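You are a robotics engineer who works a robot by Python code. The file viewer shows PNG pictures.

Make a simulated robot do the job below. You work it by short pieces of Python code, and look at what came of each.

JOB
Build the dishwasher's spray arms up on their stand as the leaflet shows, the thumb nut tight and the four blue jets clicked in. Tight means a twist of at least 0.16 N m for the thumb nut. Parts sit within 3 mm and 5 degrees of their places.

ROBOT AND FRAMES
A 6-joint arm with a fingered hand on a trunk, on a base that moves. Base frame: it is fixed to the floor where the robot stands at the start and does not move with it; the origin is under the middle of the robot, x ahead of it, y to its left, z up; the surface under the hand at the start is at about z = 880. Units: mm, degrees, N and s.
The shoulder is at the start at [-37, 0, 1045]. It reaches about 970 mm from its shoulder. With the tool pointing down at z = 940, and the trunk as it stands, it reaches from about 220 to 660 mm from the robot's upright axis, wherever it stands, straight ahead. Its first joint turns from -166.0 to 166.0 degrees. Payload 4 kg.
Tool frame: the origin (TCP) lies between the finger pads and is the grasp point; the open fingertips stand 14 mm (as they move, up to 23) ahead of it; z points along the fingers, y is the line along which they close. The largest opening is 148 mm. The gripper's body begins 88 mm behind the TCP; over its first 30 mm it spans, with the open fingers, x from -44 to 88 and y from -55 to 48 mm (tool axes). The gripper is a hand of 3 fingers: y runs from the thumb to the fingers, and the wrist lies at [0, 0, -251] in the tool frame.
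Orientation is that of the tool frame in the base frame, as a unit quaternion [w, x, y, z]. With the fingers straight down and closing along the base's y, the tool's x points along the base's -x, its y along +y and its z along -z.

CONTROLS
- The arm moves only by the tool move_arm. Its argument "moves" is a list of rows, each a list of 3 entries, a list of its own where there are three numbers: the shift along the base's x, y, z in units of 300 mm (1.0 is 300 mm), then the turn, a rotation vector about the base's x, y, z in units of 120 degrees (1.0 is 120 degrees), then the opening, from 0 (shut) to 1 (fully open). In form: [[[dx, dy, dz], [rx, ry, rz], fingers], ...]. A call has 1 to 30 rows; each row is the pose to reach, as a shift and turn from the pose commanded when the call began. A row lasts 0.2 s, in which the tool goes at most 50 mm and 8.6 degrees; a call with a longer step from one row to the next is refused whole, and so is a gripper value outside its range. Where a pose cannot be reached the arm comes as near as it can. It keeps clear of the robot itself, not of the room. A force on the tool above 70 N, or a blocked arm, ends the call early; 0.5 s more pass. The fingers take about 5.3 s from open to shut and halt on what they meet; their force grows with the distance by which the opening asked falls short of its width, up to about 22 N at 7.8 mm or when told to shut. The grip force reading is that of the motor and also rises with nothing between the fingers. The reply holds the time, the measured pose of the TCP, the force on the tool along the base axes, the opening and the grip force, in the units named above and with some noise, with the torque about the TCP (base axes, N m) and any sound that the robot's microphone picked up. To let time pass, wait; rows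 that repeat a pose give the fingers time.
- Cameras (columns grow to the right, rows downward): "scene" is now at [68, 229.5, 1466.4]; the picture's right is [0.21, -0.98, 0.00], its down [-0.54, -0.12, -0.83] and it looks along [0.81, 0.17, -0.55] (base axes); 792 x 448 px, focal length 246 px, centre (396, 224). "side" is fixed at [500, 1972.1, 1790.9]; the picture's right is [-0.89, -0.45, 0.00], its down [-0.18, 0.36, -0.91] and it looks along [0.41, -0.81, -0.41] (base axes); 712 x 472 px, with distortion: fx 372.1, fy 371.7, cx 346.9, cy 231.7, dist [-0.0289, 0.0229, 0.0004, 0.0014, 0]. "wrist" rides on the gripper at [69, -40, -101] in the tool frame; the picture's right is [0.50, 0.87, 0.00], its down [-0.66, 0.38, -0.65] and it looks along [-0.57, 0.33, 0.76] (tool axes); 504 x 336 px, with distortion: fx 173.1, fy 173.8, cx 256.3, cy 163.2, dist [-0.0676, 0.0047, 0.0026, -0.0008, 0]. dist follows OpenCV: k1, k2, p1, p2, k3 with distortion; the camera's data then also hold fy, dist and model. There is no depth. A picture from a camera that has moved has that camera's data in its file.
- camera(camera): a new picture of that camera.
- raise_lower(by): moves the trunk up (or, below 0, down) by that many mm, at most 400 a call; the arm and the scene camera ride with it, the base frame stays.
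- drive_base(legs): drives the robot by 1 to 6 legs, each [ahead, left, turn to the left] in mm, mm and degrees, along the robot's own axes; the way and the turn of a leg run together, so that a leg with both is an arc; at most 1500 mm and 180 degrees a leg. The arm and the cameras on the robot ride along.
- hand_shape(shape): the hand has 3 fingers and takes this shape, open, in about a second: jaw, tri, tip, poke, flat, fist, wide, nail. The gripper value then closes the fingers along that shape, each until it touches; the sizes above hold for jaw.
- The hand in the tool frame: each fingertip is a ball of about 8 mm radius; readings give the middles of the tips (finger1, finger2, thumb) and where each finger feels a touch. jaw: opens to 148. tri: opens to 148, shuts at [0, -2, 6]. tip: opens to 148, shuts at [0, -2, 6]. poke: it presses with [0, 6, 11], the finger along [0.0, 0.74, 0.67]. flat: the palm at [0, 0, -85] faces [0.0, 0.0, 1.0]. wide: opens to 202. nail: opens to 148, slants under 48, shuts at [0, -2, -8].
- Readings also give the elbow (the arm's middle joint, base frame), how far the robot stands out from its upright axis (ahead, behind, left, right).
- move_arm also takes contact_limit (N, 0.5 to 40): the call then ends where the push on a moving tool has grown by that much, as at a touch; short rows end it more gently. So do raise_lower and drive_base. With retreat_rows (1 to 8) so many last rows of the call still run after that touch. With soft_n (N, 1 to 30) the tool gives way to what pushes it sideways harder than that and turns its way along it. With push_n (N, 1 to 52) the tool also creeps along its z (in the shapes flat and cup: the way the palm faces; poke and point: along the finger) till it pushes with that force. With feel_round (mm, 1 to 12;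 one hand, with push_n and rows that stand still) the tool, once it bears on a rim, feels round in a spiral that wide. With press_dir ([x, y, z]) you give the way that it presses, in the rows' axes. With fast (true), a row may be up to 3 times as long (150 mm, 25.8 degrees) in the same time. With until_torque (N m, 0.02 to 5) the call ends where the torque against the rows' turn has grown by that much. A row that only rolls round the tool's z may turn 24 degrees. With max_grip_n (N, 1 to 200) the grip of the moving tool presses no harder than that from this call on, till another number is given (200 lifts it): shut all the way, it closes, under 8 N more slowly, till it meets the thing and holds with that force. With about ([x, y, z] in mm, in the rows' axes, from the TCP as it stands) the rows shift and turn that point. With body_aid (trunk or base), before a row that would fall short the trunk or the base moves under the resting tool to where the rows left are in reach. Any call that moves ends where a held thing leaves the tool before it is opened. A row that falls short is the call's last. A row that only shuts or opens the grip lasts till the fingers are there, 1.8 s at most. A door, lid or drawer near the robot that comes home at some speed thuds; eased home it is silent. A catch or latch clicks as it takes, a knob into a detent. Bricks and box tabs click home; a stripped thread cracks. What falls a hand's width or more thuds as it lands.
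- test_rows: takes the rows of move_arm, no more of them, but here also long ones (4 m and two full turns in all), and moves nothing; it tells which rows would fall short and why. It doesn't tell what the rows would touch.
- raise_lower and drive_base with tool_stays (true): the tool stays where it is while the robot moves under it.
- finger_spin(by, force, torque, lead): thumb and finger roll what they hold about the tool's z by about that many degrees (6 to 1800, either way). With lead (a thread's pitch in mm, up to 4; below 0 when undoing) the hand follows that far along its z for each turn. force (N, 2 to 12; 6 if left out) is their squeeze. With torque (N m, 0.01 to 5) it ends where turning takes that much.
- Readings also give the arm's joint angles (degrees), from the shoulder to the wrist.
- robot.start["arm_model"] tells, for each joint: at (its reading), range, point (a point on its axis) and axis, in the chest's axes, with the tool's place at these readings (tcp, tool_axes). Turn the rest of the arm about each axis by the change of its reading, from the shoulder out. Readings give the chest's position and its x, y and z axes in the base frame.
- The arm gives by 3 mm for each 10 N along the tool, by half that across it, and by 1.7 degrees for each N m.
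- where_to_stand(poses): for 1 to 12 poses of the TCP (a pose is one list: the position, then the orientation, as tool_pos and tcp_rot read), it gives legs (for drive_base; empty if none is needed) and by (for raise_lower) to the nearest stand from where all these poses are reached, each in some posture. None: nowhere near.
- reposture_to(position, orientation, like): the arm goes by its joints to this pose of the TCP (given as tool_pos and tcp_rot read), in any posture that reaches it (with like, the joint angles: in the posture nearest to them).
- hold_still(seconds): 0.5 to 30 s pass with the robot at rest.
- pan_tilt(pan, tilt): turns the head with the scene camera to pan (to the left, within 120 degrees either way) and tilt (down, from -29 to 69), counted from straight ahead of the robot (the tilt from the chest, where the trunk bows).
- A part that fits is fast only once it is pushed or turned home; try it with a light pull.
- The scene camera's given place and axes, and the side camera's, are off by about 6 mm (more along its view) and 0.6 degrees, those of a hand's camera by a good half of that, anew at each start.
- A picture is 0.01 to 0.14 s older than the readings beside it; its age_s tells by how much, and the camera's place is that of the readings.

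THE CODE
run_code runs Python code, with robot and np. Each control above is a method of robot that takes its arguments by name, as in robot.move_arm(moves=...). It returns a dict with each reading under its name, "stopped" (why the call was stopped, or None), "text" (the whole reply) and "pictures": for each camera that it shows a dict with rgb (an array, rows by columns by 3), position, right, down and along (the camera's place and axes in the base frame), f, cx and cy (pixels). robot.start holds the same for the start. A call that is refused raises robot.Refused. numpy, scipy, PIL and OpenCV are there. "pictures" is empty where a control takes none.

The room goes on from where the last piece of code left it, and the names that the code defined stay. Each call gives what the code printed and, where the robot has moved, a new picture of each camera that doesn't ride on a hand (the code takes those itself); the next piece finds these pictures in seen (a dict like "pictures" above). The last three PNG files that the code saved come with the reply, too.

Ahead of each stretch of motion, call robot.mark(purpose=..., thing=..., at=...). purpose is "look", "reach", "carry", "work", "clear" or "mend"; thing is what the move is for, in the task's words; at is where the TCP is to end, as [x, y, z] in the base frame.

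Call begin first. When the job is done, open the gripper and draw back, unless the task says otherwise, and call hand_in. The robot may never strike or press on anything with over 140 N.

Request:
begin()

```text
The code runs in /workdir/runs/start0.
time: 0.0
tool_pos: [390.0, 196.2, 1225.5]
tcp_rot: [0.001, 0.0, 1.0, 0.0]
ft_force: [-0.1, -0.4, -0.1]
torque: [0.01, 0.03, 0.02]
finger_gap: 147.7
finger_force: 0.1
shape: jaw
fingertips: [[71.7, 40.9, 5.9], [-71.1, 40.8, 5.9], [0.1, -82.3, 5.9]]
joint angles: [-29.8, 5.4, 0.0, 68.7, -5.2, 96.8, -61.3]
elbow: [90.4, 36.2, 1397.9]
trunk travel left (down, up): [-197.0, 120.0]
robot x, y, heading: [4.9, -0.3, 0.1]
stands out: [473.0, 309.0, 339.0, 260.0]
chest position: [-67.5, -0.1, 1051.0]
chest axes: [[0.9837, 0.0, -0.18], [0.0, 1.0, 0.0], [0.18, 0.0, 0.9837]]
head pan, tilt: [12.0, 33.7]
at 0 s; pictures: scene, side
```

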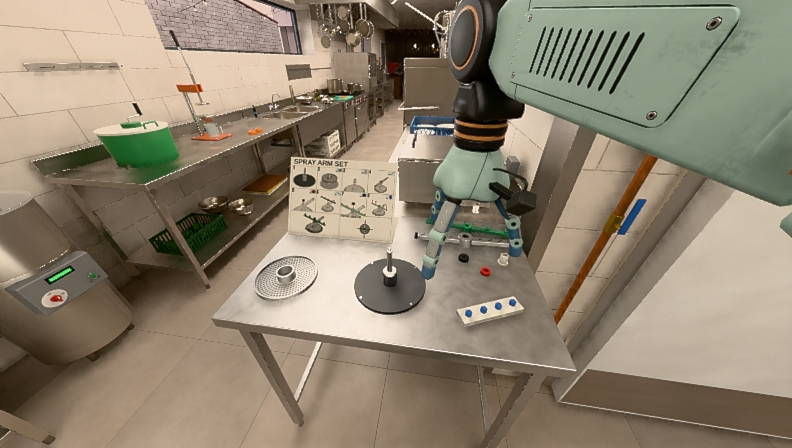

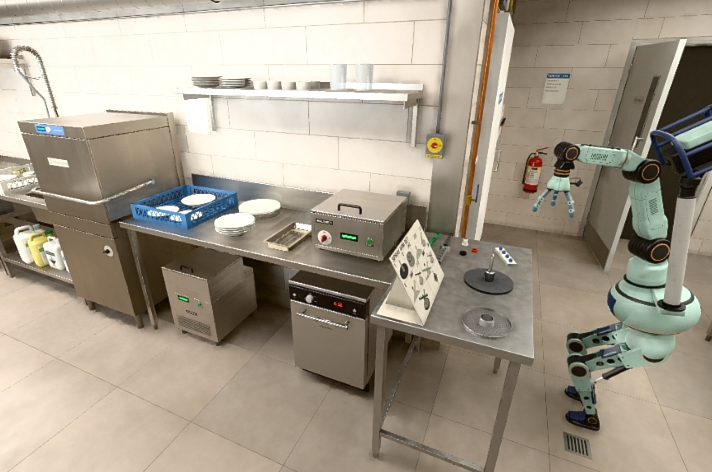

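```python
from PIL import Image
import cv2
print(robot.start.keys())
print(robot.start['arm_model'])
def save(p,name,box=None,s=1):
    im=Image.fromarray(np.asarray(p['rgb']).astype(np.uint8))
    if box: im=im.crop(box)
    if s!=1: im=im.resize((int(im.width*s),int(im.height*s)),Image.LANCZOS)
    im.save(name)
r=robot.camera(camera='scene'); ps=r['pictures']['scene']
print({k:v for k,v in ps.items() if k!='rgb'})
save(ps,'a.png',(280,145,410,250),8)
save(ps,'b.png',(340,190,560,340),5)
r=robot.camera(camera='wrist'); pw=r['pictures']['wrist']
print({k:v for k,v in pw.items() if k!='rgb'})
save(pw,'c.png',None,2)
```

```text
dict_keys(['stopped', 'text', 'time', 'tool_pos', 'tcp_rot', 'ft_force', 'torque', 'finger_gap', 'finger_force', 'shape', 'fingertips', 'joint angles', 'elbow', 'trunk travel left (down, up)', 'robot x, y, heading', 'stands out', 'chest position', 'chest axes', 'head pan, tilt', 'pictures', 'arm_model'])
{'at': [-29.76, 5.37, 0.0, 68.69, -5.19, 96.82, -61.26], 'range': [[-164.0, 164.0], [-84.0, 118.0], [0.0, 0.0], [2.0, 147.0], [-164.0, 164.0], [-115.0, 115.0], [-172.0, 172.0]], 'point': [[30.0, 0.0, -167.5], [30.0, 0.0, 0.0], [39.1, 5.2, 111.8], [93.3, 36.2, 369.2], [176.6, 83.8, 436.1], [372.8, 196.0, 500.6], [385.4, 196.0, 431.8]], 'axis': [[0.0, 0.0, -1.0], [-0.4963, 0.8681, 0.0], [0.0, 0.0, 0.0], [-0.4963, 0.8681, 0.0], [0.8348, 0.4773, 0.2745], [-0.4727, 0.8769, -0.087], [0.181, 0.0, -0.9835]], 'slides': [False, False, False, False, False, False, False], 'tcp': [418.1, 196.0, 254.1], 'tool_axes': [[-0.9835, 0.0002, -0.181], [0.0002, 1.0, 0.0001], [0.181, 0.0, -0.9835]]}
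{'position': array([  68. ,  229.5, 1466.4]), 'right': array([ 0.2083, -0.9781,  0.    ]), 'down': array([-0.5428, -0.1156, -0.8319]), 'along': array([ 0.8137,  0.1733, -0.5549]), 'f': 245.8, 'cx': 396.0, 'cy': 224.0, 'age_s': 0.036}
{'position': array([ 321.4,  156.8, 1327.5]), 'right': array([-5.002e-01,  8.659e-01,  4.000e-04]), 'down': array([0.6542, 0.3775, 0.6553]), 'along': array([ 0.5673,  0.3281, -0.7553]), 'f': 173.1, 'cx': 256.3, 'cy': 163.2, 'fy': 173.8, 'dist': array([-0.0676,  0.0047,  0.0026, -0.0008,  0.    ]), 'model': 'radial', 'age_s': 0.052}
at 0 s; pictures: a.png, b.png, c.png
```

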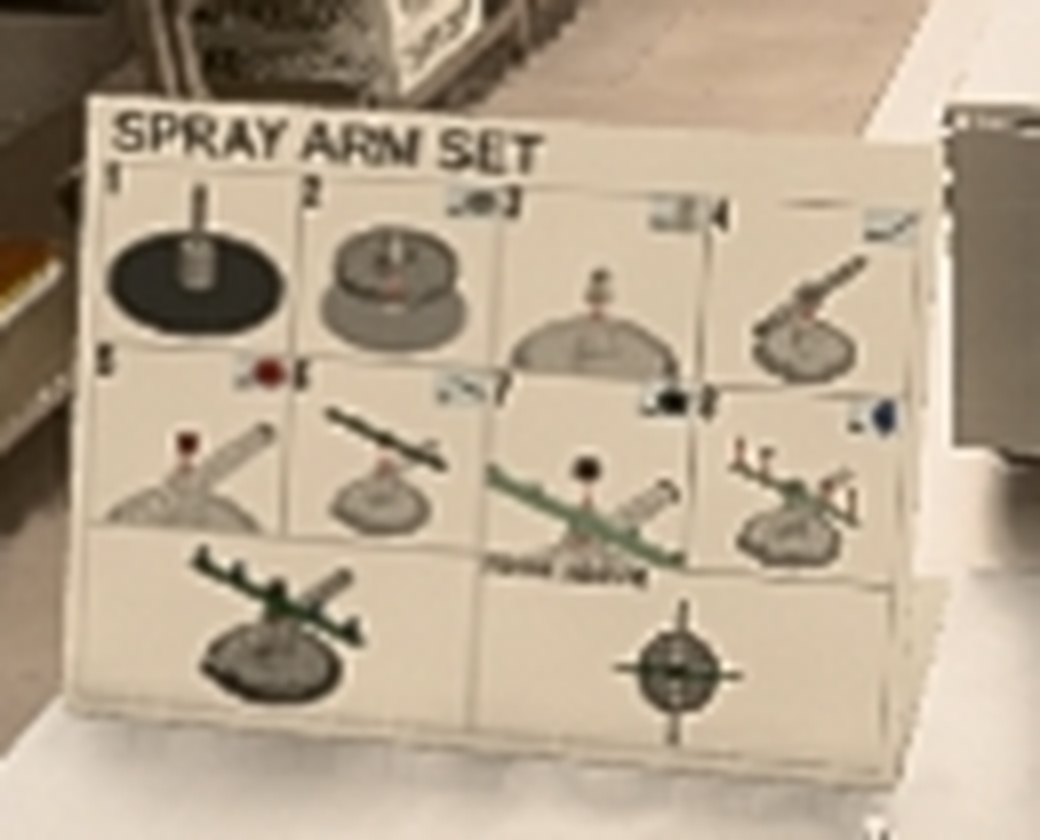

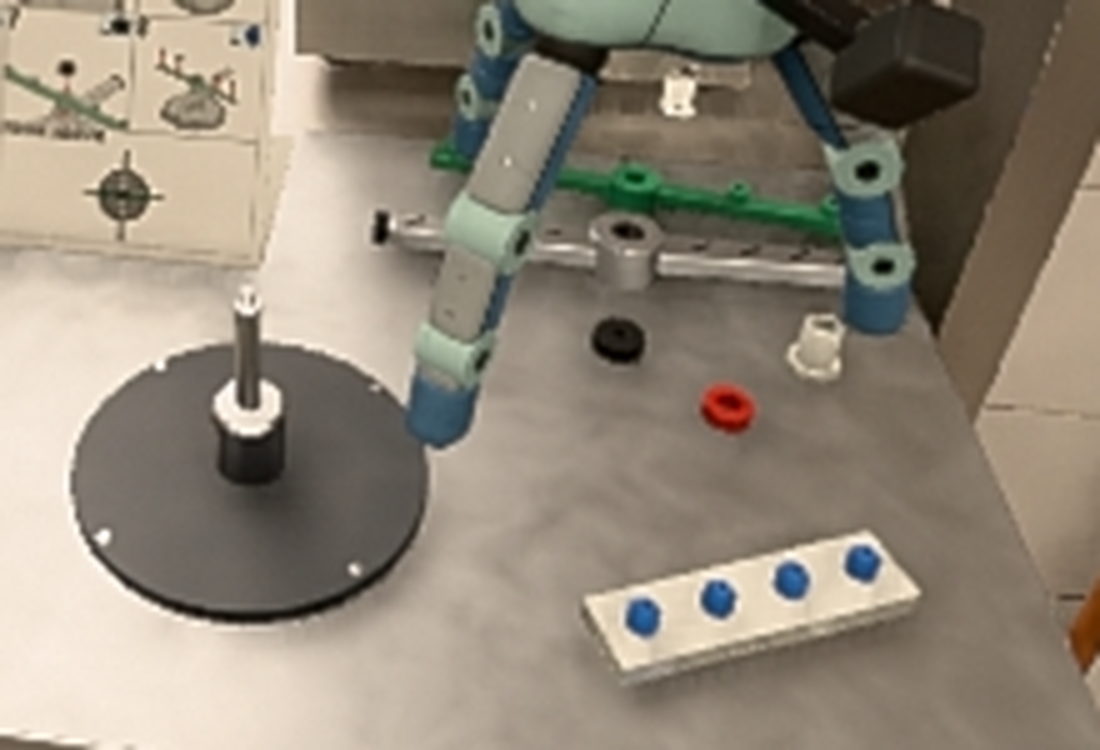

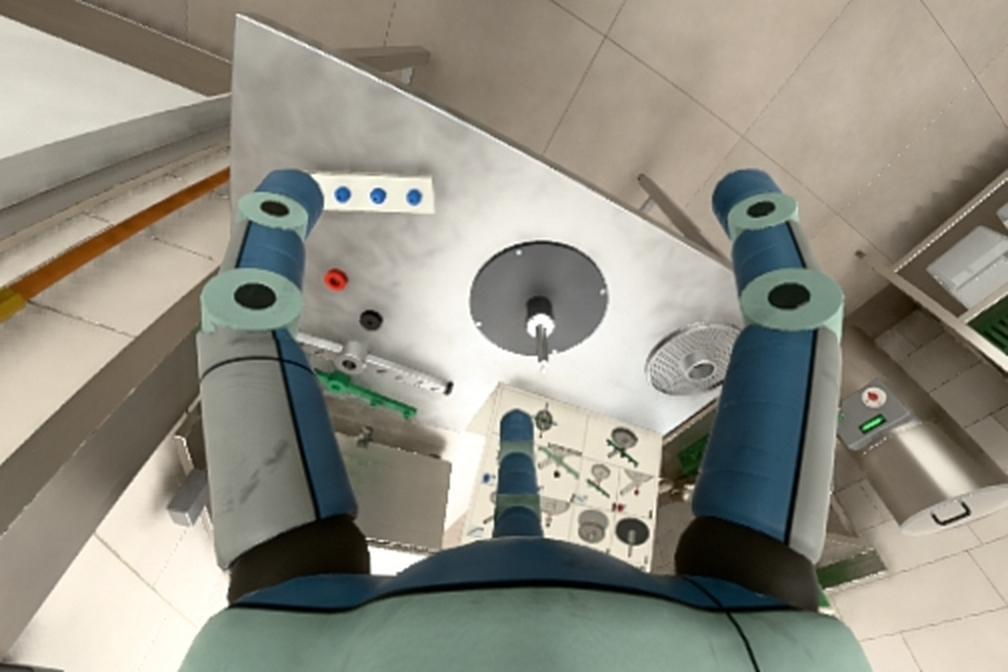

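```python
from scipy.spatial.transform import Rotation as Rot
def Kof(p):
    return np.array([[p['f'],0,p['cx']],[0,p.get('fy',p['f']),p['cy']],[0,0,1.]]), np.array(p.get('dist',np.zeros(5)),float)
def Rof(p):
    R=np.array([p['right'],p['down'],p['along']],float)
    u,s,vt=np.linalg.svd(R); return u@vt
def ray(p,u,v):
    K,d=Kof(p)
    x=cv2.undistortPointsIter(np.array([[[u,v]]],float),K,d,None,None,(3,100,1e-9))[0,0]
    r=Rof(p).T@np.array([x[0],x[1],1]); return r/np.linalg.norm(r)
def onz(p,u,v,z):
    r=ray(p,u,v); o=np.array(p['position']); return o+r*(z-o[2])/r[2]
def proj(p,X):
    X=np.atleast_2d(np.array(X,float)); K,d=Kof(p)
    Xc=(X-np.array(p['position']))@Rof(p).T
    return cv2.projectPoints(Xc,np.zeros(3),np.zeros(3),K,d)[0][:,0]
def tri(obs):
    A=np.zeros((3,3));b=np.zeros(3)
    for p,u,v in obs:
        r=ray(p,u,v);M=np.eye(3)-np.outer(r,r);A+=M;b+=M@np.array(p['position'])
    X=np.linalg.solve(A,b)
    return X,[np.round(proj(p,X)[0]-[u,v],1) for p,u,v in obs]
def avg(cam,n=8):
    L=[robot.camera(camera=cam)['pictures'][cam] for i in range(n)]
    p=dict(L[-1]); p['rgb']=np.mean([np.asarray(l['rgb'],float) for l in L],0).round().astype(np.uint8)
    for k in ['position','right','down','along']: p[k]=np.mean([l[k] for l in L],0)
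    return p
np.set_printoptions(precision=2,suppress=True,linewidth=160)
S0=avg('scene');D0=avg('side');W0=avg('wrist')
save(S0,'a.png',(280,145,410,250),8)
save(D0,'b.png',(360,205,550,375),6)
save(S0,'c.png',(240,230,440,330),6)
for n,(u,v) in dict(stand=(390,285),sieve=(286,279),nut=(464,259),red=(485.5,272),bush=(503,263),jet1=(468.5,314),jet4=(512.5,303),steel=(465,245),green=(467,229),leafL=(289,234),leafR=(391,243),tFL=(214,319),tFR=(576,369)).items():
    print(n,onz(S0,u,v,880))
print(robot.camera(camera='side')['text'])
```

```text
stand [587.01 359.26 880.  ]
sieve [541.98 692.5  880.  ]
nut [759.44 130.44 880.  ]
red [708.46  61.59 880.  ]
bush [766.48  -1.69 880.  ]
jet1 [529.44 122.03 880.  ]
jet4 [594.24  -4.   880.  ]
steel [841.53 125.38 880.  ]
green [952.74 115.08 880.  ]
leafL [766.08 821.46 880.  ]
leafR [794.78 403.98 880.  ]
tFL [368.85 800.09 880.  ]
tFR [ 430.28 -113.22  880.  ]
taken
at 0 s; pictures: a.png, b.png, c.png
```

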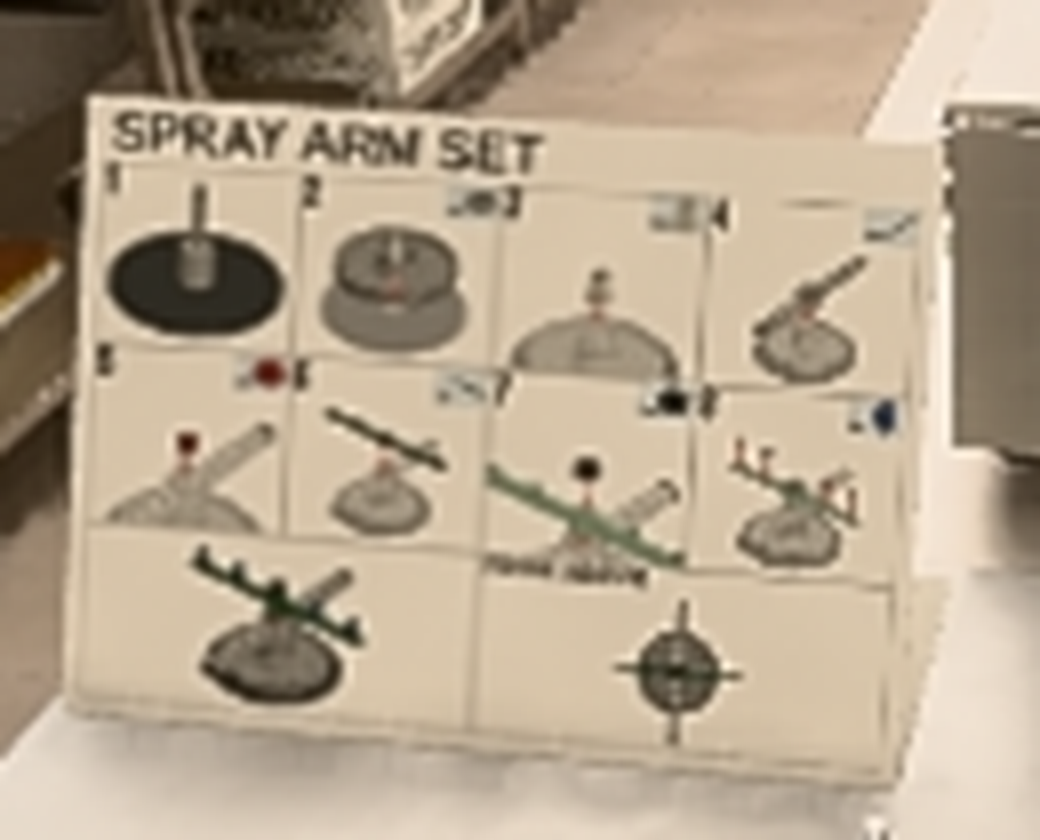

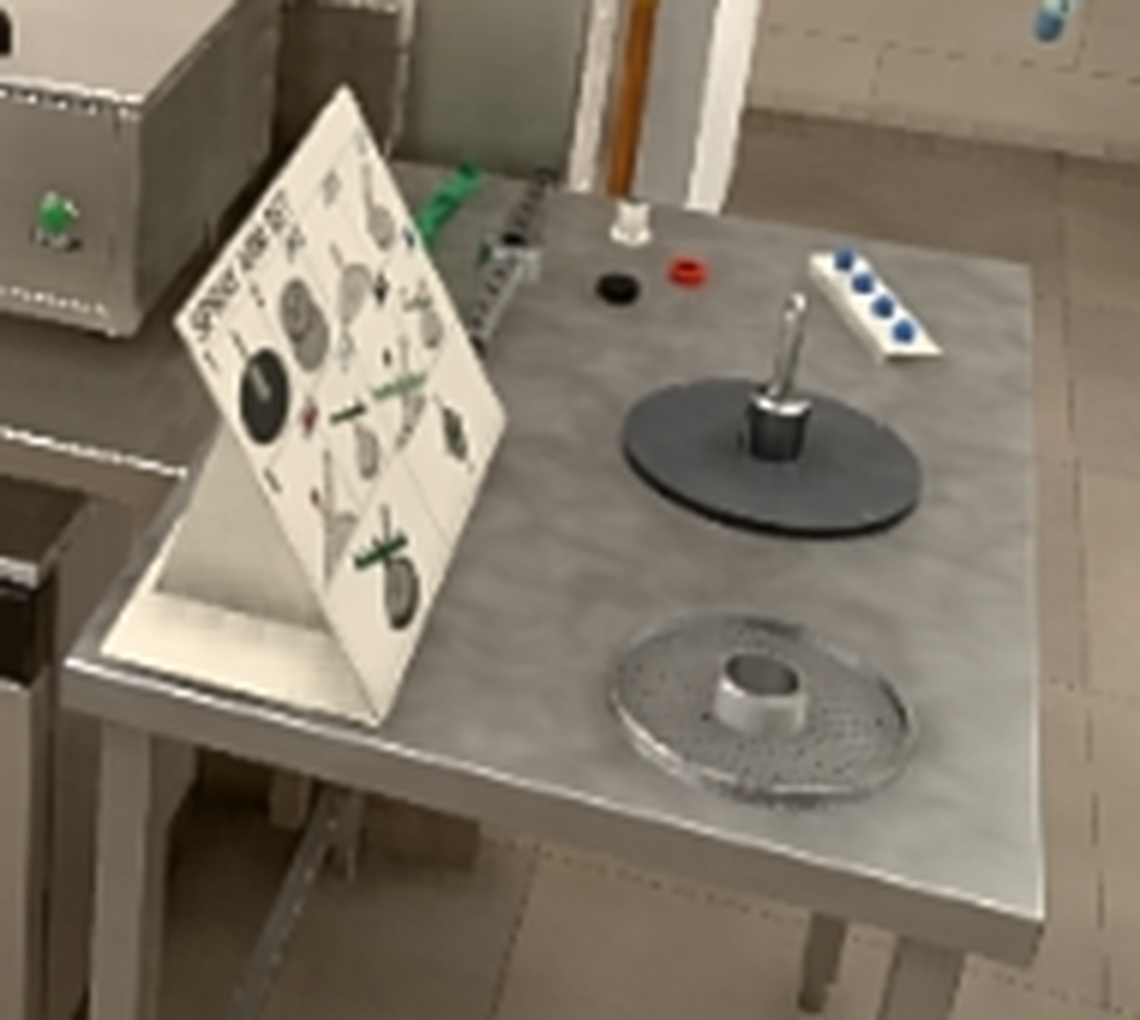

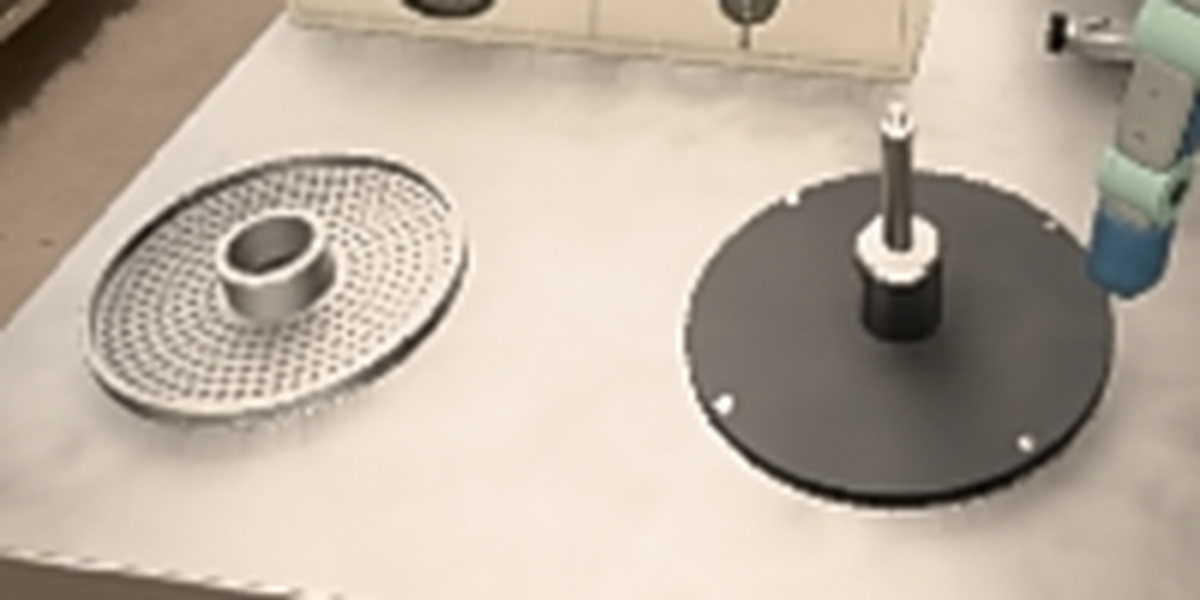

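```python
def Z(box,s,x,y): return (box[0]+(x+.5)/s-.5, box[1]+(y+.5)/s-.5)
bs=(340,190);bd=(360,205);bc=(240,230)
pts=dict(
 tip=[(S0,*Z(bc,6,897,103)),(D0,*Z(bd,6,797,295)),(W0,*Z((0,0),2,543,371))],
 boss=[(S0,*Z(bc,6,899,246)),(D0,*Z(bd,6,780,400)),(W0,*Z((0,0),2,540,324))],
 nut=[(S0,*Z(bs,5,619,338)),(D0,*Z(bd,6,618,286)),(W0,*Z((0,0),2,371,321))],
 red=[(S0,*Z(bs,5,728,405)),(D0,*Z(bd,6,688,269)),(W0,*Z((0,0),2,335,280))],
 sieve=[(S0,*Z(bc,6,272,245)),(D0,*Z(bd,6,762,675)),(W0,*Z((0,0),2,703,371))],
 jet1=[(S0,*Z(bs,5,643,616)),(D0,*Z(bd,6,904,330)),(W0,*Z((0,0),2,414,197))],
 steel=[(S0,*Z(bs,5,627,231)),(D0,*Z(bd,6,516,241)),(W0,*Z((0,0),2,348,362))],
 tFR=[(S0,576,369),(D0,*Z(bd,6,1030,262)),(W0,*Z((0,0),2,237,14))],
 tFL=[(S0,213,318),(D0,*Z(bd,6,1043,915))],
)
for k,o in pts.items(): print(k,*tri(o))
def qdown(yaw):
    R=Rot.from_euler('z',yaw,degrees=True)*Rot.from_quat([0,1,0,0]); q=R.as_quat(); return [q[3],*q[:3]]
def P(x,y,z,yaw=0): return [x,y,z,*qdown(yaw)]
for nm,ps_ in dict(a=[P(542,692,900),P(587,359,900),P(587,359,1060)],b=[P(950,115,890),P(587,359,1060),P(587,359,950),P(530,120,890),P(766,0,890)],c=[P(840,115,890),P(587,359,1060),P(587,359,950),P(530,120,890),P(766,0,890)],d=[P(950,115,890),P(542,692,900),P(587,359,1060)],e=[P(950,115,890)]).items():
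    try: print(nm,robot.where_to_stand(poses=ps_)['text'])
    except Exception as e: print(nm,e)
save(D0,'a.png',(460,90,712,472),3)
```

```text
tip [ 591.45  359.7  1027.9 ] [array([0.4, 0.6]), array([-0.3, -0.3]), array([0.7, 0.1])]
boss [589.58 359.67 937.6 ] [array([0.4, 0.5]), array([-0.2, -0.1]), array([0.5, 0.3])]
nut [749.44 135.45 896.08] [array([-0.1,  0. ]), array([-0.1, -0.2]), array([ 0.1, -0.3])]
red [700.8   65.54 892.41] [array([0. , 0.1]), array([-0.1, -0.1]), array([ 0.2, -0.1])]
sieve [550.2  690.24 913.3 ] [array([ 0.6, -0.6]), array([0.4, 0.5]), array([0.2, 0. ])]
jet1 [515.46 127.66 904.13] [array([-0.2, -0.5]), array([-0.1,  0. ]), array([-0.1, -0.6])]
steel [843.71 128.71 917.66] [array([0.6, 0.8]), array([-0.2, -0.4]), array([0.8, 0.5])]
tFR [ 427.07 -106.    885.1 ] [array([-2.1, -0.4]), array([-0.4, -0.2]), array([-1.7, -2.4])]
tFL [373.81 804.03 881.1 ] [array([ 1.1, -1.1]), array([0.9, 0.6])]
a legs: [[225.0, 225.0, 0.0]]
by: 100.0
b legs: [[375.0, 225.0, 0.0]]
by: -100.0
c legs: [[300.0, 225.0, 0.0]]
by: 0.0
d legs: [[450.0, 225.0, 0.0], [0.0, 0.0, 15.0]]
by: -100.0
e legs: [[450.0, 225.0, 0.0], [0.0, 0.0, 15.0]]
by: -100.0
at 0 s; pictures: scene, side, a.png
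```

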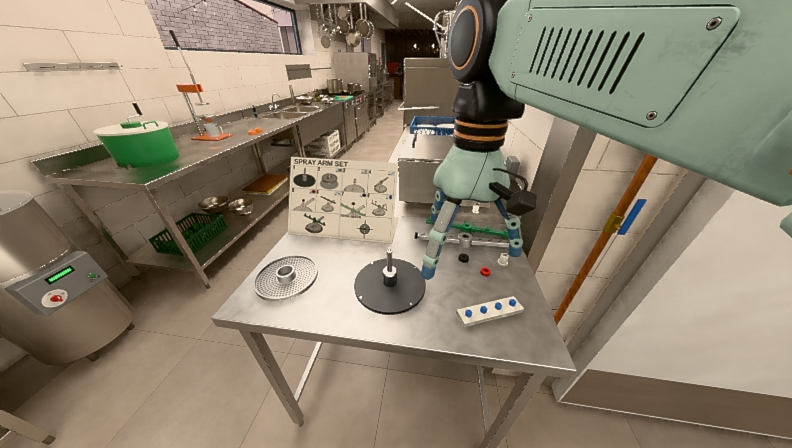

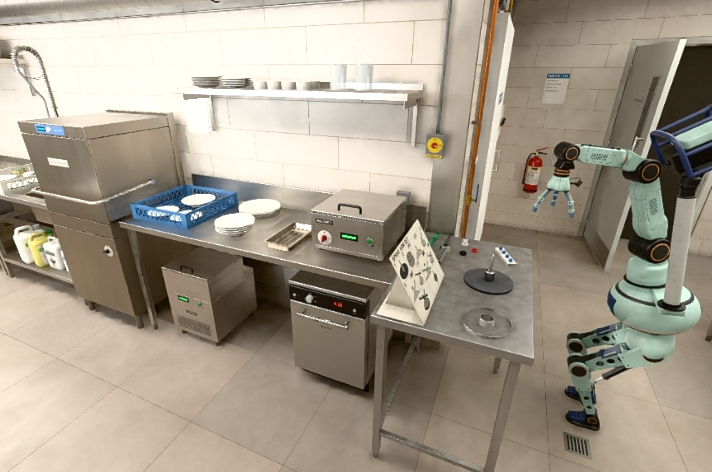

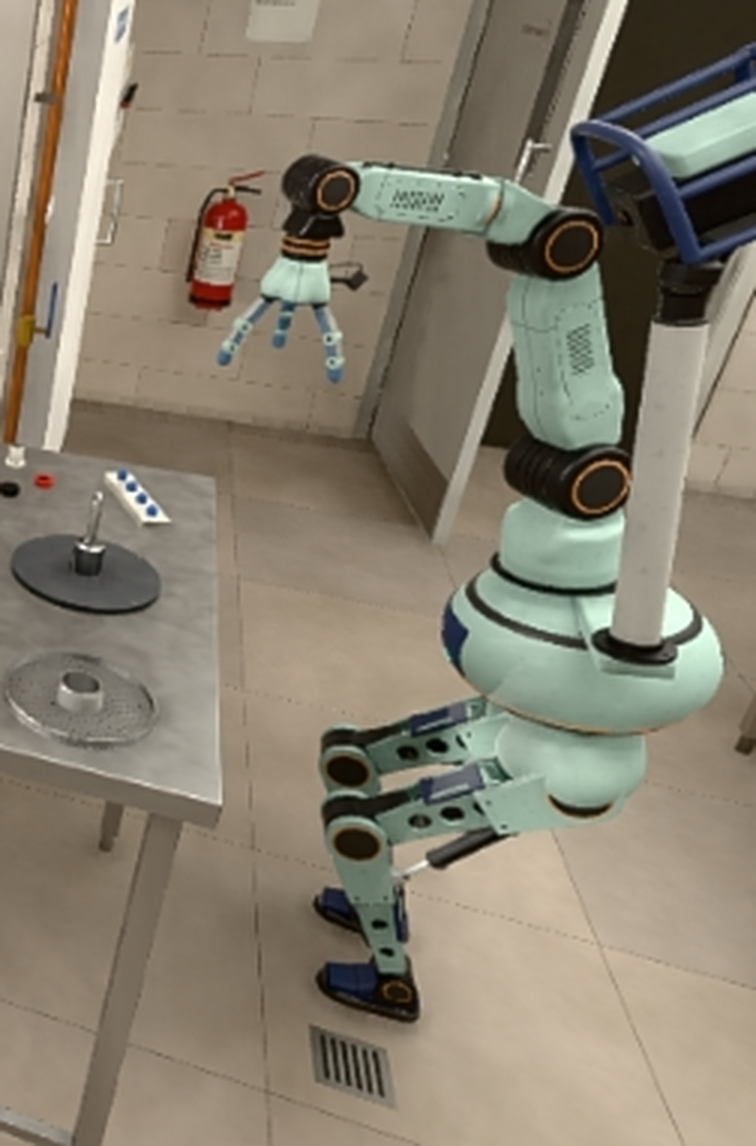

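```python
def ony(p,u,v,y):
    r=ray(p,u,v); o=np.array(p['position']); return o+r*(y-o[1])/r[1]
b=(460,90)
for n,(x,y,Y) in dict(front=(443,620,0),back=(722,660,0),ringF=(467,588,0),colF=(492,560,0),col2=(503,530,0),kneeL=(322,820,170),kneeR=(321,750,-100),toeL=(317,980,120),toeR=(314,905,-120)).items():
    print(n,ony(D0,*Z(b,3,x,y),Y))
print('table FL top/bottom',ony(D0,*Z(bd,6,1043,915),804),ony(D0,*Z(bd,6,1035,965),804))
im=cv2.resize(np.ascontiguousarray(D0['rgb'][150:440,540:712]),None,fx=4,fy=4,interpolation=cv2.INTER_CUBIC)
C=np.array(robot.start['chest position']);A=np.array(robot.start['chest axes'])
for dz,rad,dx,col in [(-320,240,30,(255,0,0)),(-170,105,30,(0,0,255)),(-240,190,30,(255,255,0))]:
    t=np.linspace(0,6.3,80)
    X=C+np.c_[dx+rad*np.cos(t),rad*np.sin(t),dz+0*t]@A
    print(dz,X[0])
    for u,v in proj(D0,X): cv2.circle(im,(int((u-540+.5)*4),int((v-150+.5)*4)),1,col,-1)
Image.fromarray(im).save('a.png')
for n,(u,v) in dict(wall=(552,400),wall2=(700,447),legFL=(300,424),legBR=(470,285)).items(): print(n,onz(S0,u,v,0))
print(tri([(S0,300,424),(D0,*Z(b,3,85,1140))]))
for x in [700,800,850,900,950,1000,1100,1200]:
    print(x,robot.where_to_stand(poses=[P(x,115,895)])['text'].replace('\n',' '))
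```

```text
front [ 48.37   0.   749.07]
back [-297.03    0.    783.49]
ringF [ 31.48   0.   816.17]
colF [ 12.23   0.   874.23]
col2 [ 11.66   0.   929.31]
kneeL [158.5 170.  413.4]
kneeR [ 142.9  -100.    365.79]
toeL [ 81.36 120.    18.37]
toeR [  72.66 -120.    -20.77]
table FL top/bottom [376.97 804.   882.49] [374.38 804.   846.24]
-320 [140.5   -0.1  687.62]
-170 [ 34.7   -0.1  859.47]
-240 [105.71  -0.1  775.31]
wall [ 778.18 -446.25    0.  ]
wall2 [  716.15 -1048.31     0.  ]
legFL [414.04 778.56   0.  ]
legBR [1496.45  -59.12    0.  ]
(array([404.97, 724.06, 134.25]), [array([ 3.5, -5.8]), array([4.9, 3.7])])
700 legs: [[150.0, 0.0, 0.0]] by: 100.0
800 legs: [[300.0, 225.0, 0.0]] by: 0.0
850 legs: [[375.0, 225.0, 0.0]] by: 0.0
900 legs: [[375.0, 225.0, 0.0]] by: 0.0
950 legs: [[450.0, 225.0, 0.0], [0.0, 0.0, 15.0]] by: -100.0
1000 legs: [[525.0, 225.0, 0.0], [0.0, 0.0, 30.0]] by: -100.0
1100 legs: [[525.0, 225.0, 0.0], [0.0, 0.0, 30.0]] by: -100.0
1200 legs: None by: None
at 0 s; pictures: scene, side, a.png
```

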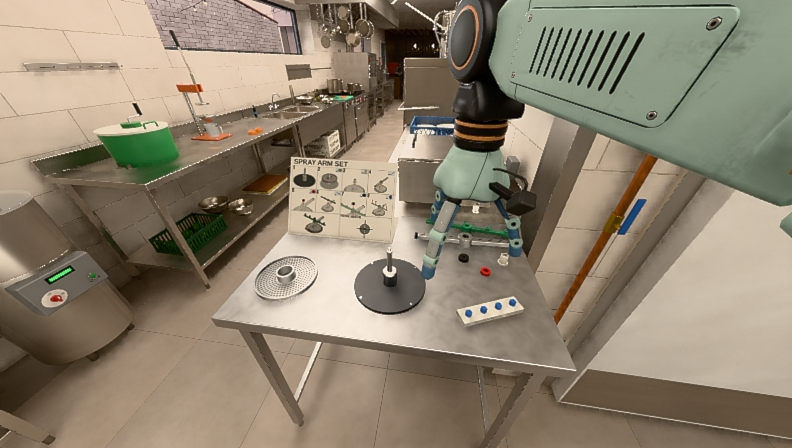

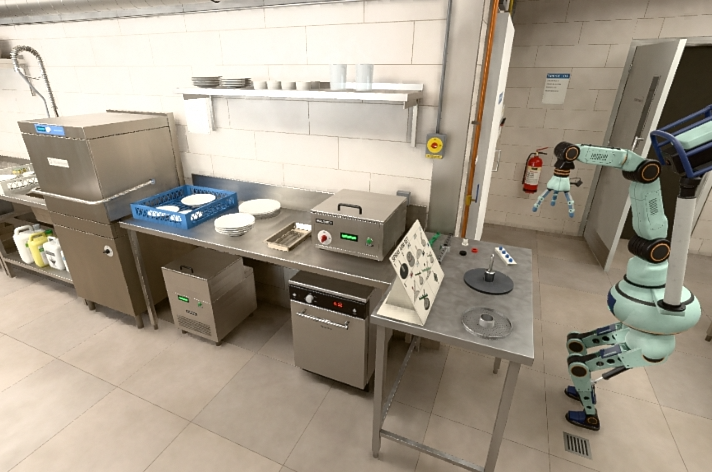

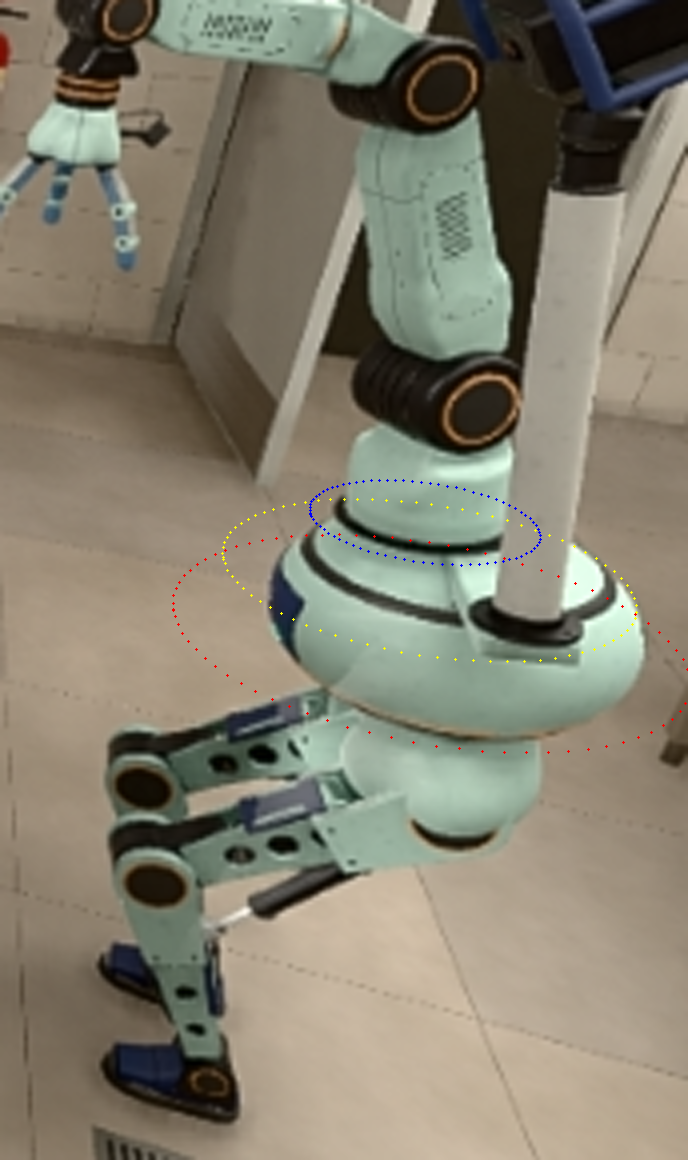

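```python
def R_of_q(q): return Rot.from_quat([q[1],q[2],q[3],q[0]])
def Rdown(yaw): return Rot.from_euler('z',yaw,degrees=True)*Rot.from_quat([0,1,0,0])
def test_from(stand,X,yaw):
    sx,sy,h=stand
    v=Rot.from_euler('z',-h,degrees=True).apply(np.array(X,float)-[sx,sy,0])+[4.9,-0.3,0]
    d=(v-[390,196.2,1225.5])/300
    t=robot.test_rows(moves=[[list(d),[0,0,(yaw-h)/120],1.0]])['text']
    return t.replace('\n',' | ')
for st in [(325,240,4),(325,240,12),(320,300,4)]:
    print(st)
    for n,X,yaw in [('sieve',(550,690,900),0),('sieveup',(550,690,1080),0),('stand',(590,360,910),0),('standup',(590,360,1090),-90),('bush',(760,0,900),-90),('steel',(843,128,900),-90),('green',(945,115,895),-90),('greenup',(945,115,960),-90),('jet1',(515,128,900),-90),('jetL',(590,510,1020),-90),('jetR',(590,210,1020),-90)]:
        print('  ',n,test_from(st,X,yaw))
```

```text
(325, 240, 4)
   sieve every row is in reach | fingertips at the last pose, as now bent (base frame): [[193.0, 479.0, 894.0], [334.0, 469.0, 894.0], [255.0, 351.0, 894.0]]
   sieveup every row is in reach | fingertips at the last pose, as now bent (base frame): [[193.0, 479.0, 1074.0], [334.0, 469.0, 1074.0], [255.0, 351.0, 1074.0]]
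   stand every row is in reach | fingertips at the last pose, as now bent (base frame): [[210.0, 147.0, 904.0], [351.0, 137.0, 904.0], [272.0, 19.0, 904.0]]
   standup every row is in reach | fingertips at the last pose, as now bent (base frame): [[324.0, 169.0, 1084.0], [314.0, 27.0, 1084.0], [196.0, 106.0, 1084.0]]
   bush every row is in reach | fingertips at the last pose, as now bent (base frame): [[468.0, -202.0, 894.0], [458.0, -344.0, 894.0], [340.0, -265.0, 894.0]]
   steel every row is in reach | fingertips at the last pose, as now bent (base frame): [[560.0, -80.0, 894.0], [550.0, -222.0, 894.0], [432.0, -143.0, 894.0]]
   green every row is in reach | fingertips at the last pose, as now bent (base frame): [[661.0, -100.0, 889.0], [651.0, -242.0, 889.0], [533.0, -163.0, 889.0]]
   greenup every row is in reach | fingertips at the last pose, as now bent (base frame): [[661.0, -100.0, 954.0], [651.0, -242.0, 954.0], [533.0, -163.0, 954.0]]
   jet1 every row is in reach | fingertips at the last pose, as now bent (base frame): [[233.0, -58.0, 894.0], [223.0, -199.0, 894.0], [105.0, -120.0, 894.0]]
   jetL every row is in reach | fingertips at the last pose, as now bent (base frame): [[334.0, 318.0, 1014.0], [324.0, 177.0, 1014.0], [206.0, 256.0, 1014.0]]
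   jetR every row is in reach | fingertips at the last pose, as now bent (base frame): [[313.0, 19.0, 1014.0], [303.0, -123.0, 1014.0], [185.0, -43.0, 1014.0]]
(325, 240, 12)
   sieve every row is in reach | fingertips at the last pose, as now bent (base frame): [[258.0, 448.0, 894.0], [397.0, 418.0, 894.0], [302.0, 313.0, 894.0]]
   sieveup every row is in reach | fingertips at the last pose, as now bent (base frame): [[258.0, 448.0, 1074.0], [397.0, 418.0, 1074.0], [302.0, 313.0, 1074.0]]
   stand every row is in reach | fingertips at the last pose, as now bent (base frame): [[228.0, 117.0, 904.0], [367.0, 87.0, 904.0], [272.0, -18.0, 904.0]]
   standup every row is in reach | fingertips at the last pose, as now bent (base frame): [[344.0, 123.0, 1084.0], [315.0, -16.0, 1084.0], [209.0, 79.0, 1084.0]]
   bush every row is in reach | fingertips at the last pose, as now bent (base frame): [[435.0, -265.0, 894.0], [406.0, -404.0, 894.0], [300.0, -309.0, 894.0]]
   steel every row is in reach | fingertips at the last pose, as now bent (base frame): [[543.0, -157.0, 894.0], [514.0, -296.0, 894.0], [408.0, -201.0, 894.0]]
   green every row is in reach | fingertips at the last pose, as now bent (base frame): [[640.0, -191.0, 889.0], [611.0, -330.0, 889.0], [505.0, -235.0, 889.0]]
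   greenup every row is in reach | fingertips at the last pose, as now bent (base frame): [[640.0, -191.0, 954.0], [611.0, -330.0, 954.0], [505.0, -235.0, 954.0]]
   jet1 would fall short: row 1 (row 1: joint 3 at its end (1 is at the shoulder); short by 12.0 mm and 2.0 degrees; the last pose is in reach with the trunk moved by -50.0 mm; with body_aid the robot looks for a place from which the rows are in reach) | fingertips at the last pose, as now bent (base frame): [[222.0, -89.0, 894.0], [193.0, -228.0, 894.0], [87.0, -133.0, 894.0]]
   jetL every row is in reach | fingertips at the last pose, as now bent (base frame): [[375.0, 269.0, 1014.0], [346.0, 130.0, 1014.0], [240.0, 226.0, 1014.0]]
   jetR every row is in reach | fingertips at the last pose, as now bent (base frame): [[313.0, -24.0, 1014.0], [283.0, -163.0, 1014.0], [178.0, -68.0, 1014.0]]
(320, 300, 4)
   sieve every row is in reach | fingertips at the last pose, as now bent (base frame): [[194.0, 418.0, 894.0], [335.0, 408.0, 894.0], [256.0, 291.0, 894.0]]
   sieveup every row is in reach | fingertips at the last pose, as now bent (base frame): [[194.0, 418.0, 1074.0], [335.0, 408.0, 1074.0], [256.0, 291.0, 1074.0]]
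   stand every row is in reach | fingertips at the last pose, as now bent (base frame): [[211.0, 86.0, 904.0], [352.0, 76.0, 904.0], [273.0, -41.0, 904.0]]
   standup every row is in reach | fingertips at the last pose, as now bent (base frame): [[324.0, 108.0, 1084.0], [314.0, -33.0, 1084.0], [197.0, 46.0, 1084.0]]
   bush every row is in reach | fingertips at the last pose, as now bent (base frame): [[469.0, -263.0, 894.0], [459.0, -404.0, 894.0], [341.0, -325.0, 894.0]]
   steel every row is in reach | fingertips at the last pose, as now bent (base frame): [[561.0, -141.0, 894.0], [551.0, -282.0, 894.0], [433.0, -203.0, 894.0]]
   green every row is in reach | fingertips at the last pose, as now bent (base frame): [[661.0, -161.0, 889.0], [652.0, -302.0, 889.0], [534.0, -223.0, 889.0]]
   greenup every row is in reach | fingertips at the last pose, as now bent (base frame): [[661.0, -161.0, 954.0], [652.0, -302.0, 954.0], [534.0, -223.0, 954.0]]
   jet1 every row is in reach | fingertips at the last pose, as now bent (base frame): [[233.0, -118.0, 894.0], [223.0, -259.0, 894.0], [106.0, -180.0, 894.0]]
   jetL every row is in reach | fingertips at the last pose, as now bent (base frame): [[335.0, 258.0, 1014.0], [325.0, 116.0, 1014.0], [207.0, 196.0, 1014.0]]
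   jetR every row is in reach | fingertips at the last pose, as now bent (base frame): [[314.0, -41.0, 1014.0], [304.0, -183.0, 1014.0], [186.0, -103.0, 1014.0]]
at 0 s; pictures: scene, side
```

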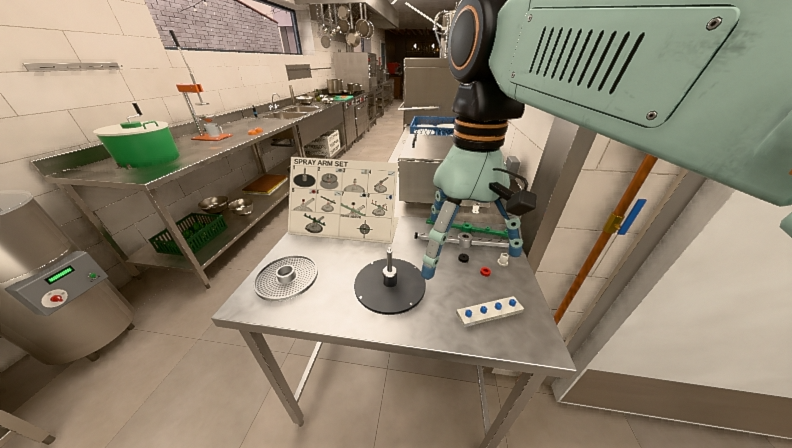

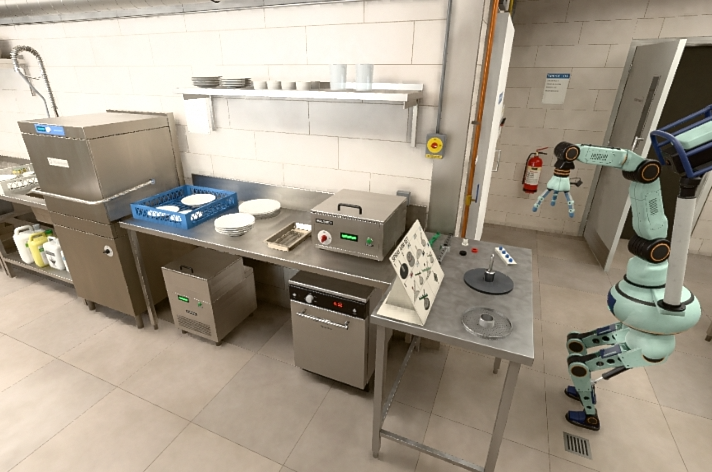

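```python
st=(315,260,0);ok=True
for n,X,yaw in [('sieve',(550,690,900),0),('sieveup',(550,690,1080),0),('green',(945,115,895),-90),('greenup',(945,115,960),-90),('jet1',(515,128,900),-90)]:
    t=test_from(st,X,yaw);print('  ',n,t[:150]); ok&=t.startswith('every')
if ok:
    robot.mark(purpose='reach',thing='the table with the spray arm parts',at=[700,456,1225])
    last=robot.drive_base(legs=[[310,260,0]]);print(last['text'])
    S1=avg('scene');W1=avg('wrist');D1=avg('side')
    save(S1,'a.png',None,2);save(W1,'b.png',None,3)
```

```text
sieve every row is in reach | fingertips at the last pose, as now bent (base frame): [[169.0, 470.0, 894.0], [311.0, 470.0, 894.0], [240.0, 347.0, 894.0]]
   sieveup would fall short: row 1 (row 1: the arm would meet the robot's body; short by 60.0 mm and 0.0 degrees; another posture of the arm reaches the last pos
   green every row is in reach | fingertips at the last pose, as now bent (base frame): [[676.0, -75.0, 889.0], [676.0, -217.0, 889.0], [553.0, -146.0, 889.0]]
   greenup every row is in reach | fingertips at the last pose, as now bent (base frame): [[676.0, -75.0, 954.0], [676.0, -217.0, 954.0], [553.0, -146.0, 954.0]]
   jet1 every row is in reach | fingertips at the last pose, as now bent (base frame): [[246.0, -62.0, 894.0], [246.0, -204.0, 894.0], [123.0, -133.0, 894.0]]
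at 0 s; pictures: scene, side
```

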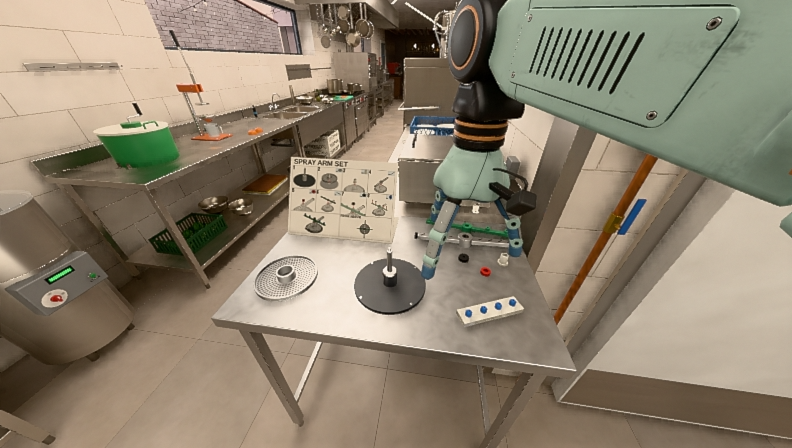

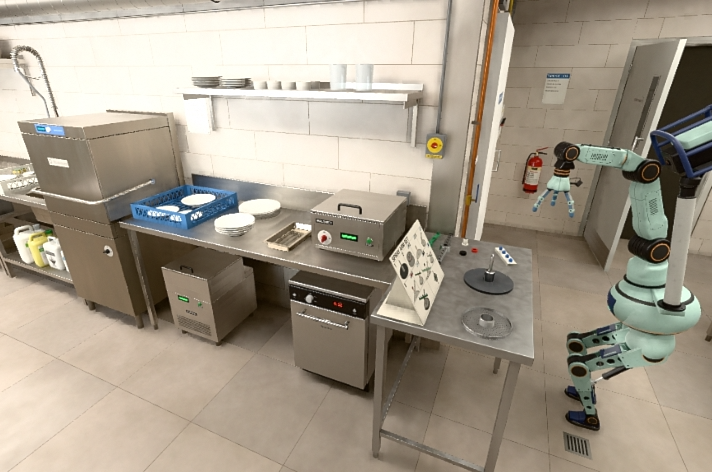

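```python
st=(315,285,4);ok=True
for n,X,yaw in [('sieve',(550,690,900),0),('sieveup',(550,690,1080),0),('green',(945,115,895),-90),('greenup',(945,115,950),-90),('jet1',(515,128,900),-90)]:
    t=test_from(st,X,yaw);print('  ',n,t[:150]); ok&=t.startswith('every')
if ok:
    robot.mark(purpose='reach',thing='the table with the spray arm parts',at=[686,508,1225])
    last=robot.drive_base(legs=[[320,274,4]]);print(last['text'])
    S1=avg('scene');W1=avg('wrist');D1=avg('side')
    save(S1,'a.png',None,2);save(W1,'b.png',None,3)
```

```text
sieve every row is in reach | fingertips at the last pose, as now bent (base frame): [[200.0, 433.0, 894.0], [341.0, 423.0, 894.0], [262.0, 305.0, 894.0]]
   sieveup every row is in reach | fingertips at the last pose, as now bent (base frame): [[200.0, 433.0, 1074.0], [341.0, 423.0, 1074.0], [262.0, 305.0, 1074.0]
   green every row is in reach | fingertips at the last pose, as now bent (base frame): [[667.0, -146.0, 889.0], [658.0, -288.0, 889.0], [540.0, -208.0, 889.0]
   greenup every row is in reach | fingertips at the last pose, as now bent (base frame): [[667.0, -146.0, 944.0], [658.0, -288.0, 944.0], [540.0, -208.0, 944.0]
   jet1 every row is in reach | fingertips at the last pose, as now bent (base frame): [[239.0, -103.0, 894.0], [230.0, -245.0, 894.0], [112.0, -165.0, 894.0]
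time: 3.3
tool_pos: [683.8, 509.2, 1225.6]
tcp_rot: [0.001, -0.037, 0.999, 0.0]
ft_force: [-0.1, -1.1, -0.4]
torque: [0.0, -0.01, 0.04]
finger_gap: 147.7
finger_force: 0.1
shape: jaw
fingertips: [[71.7, 40.9, 5.9], [-71.1, 40.8, 5.9], [0.1, -82.3, 5.9]]
joint angles: [-29.8, 5.4, 0.0, 68.7, -5.2, 96.8, -61.3]
elbow: [396.7, 326.4, 1398.4]
trunk travel left (down, up): [-197.0, 120.0]
robot x, y, heading: [305.5, 285.8, 4.4]
stands out: [473.0, 309.0, 340.0, 260.0]
chest position: [242.2, 280.5, 1051.5]
chest axes: [[0.9809, 0.0724, -0.1803], [-0.0736, 0.9973, -0.0001], [0.1798, 0.0134, 0.9836]]
head pan, tilt: [12.0, 33.7]
at 3 s; pictures: scene, side, a.png, b.png
```

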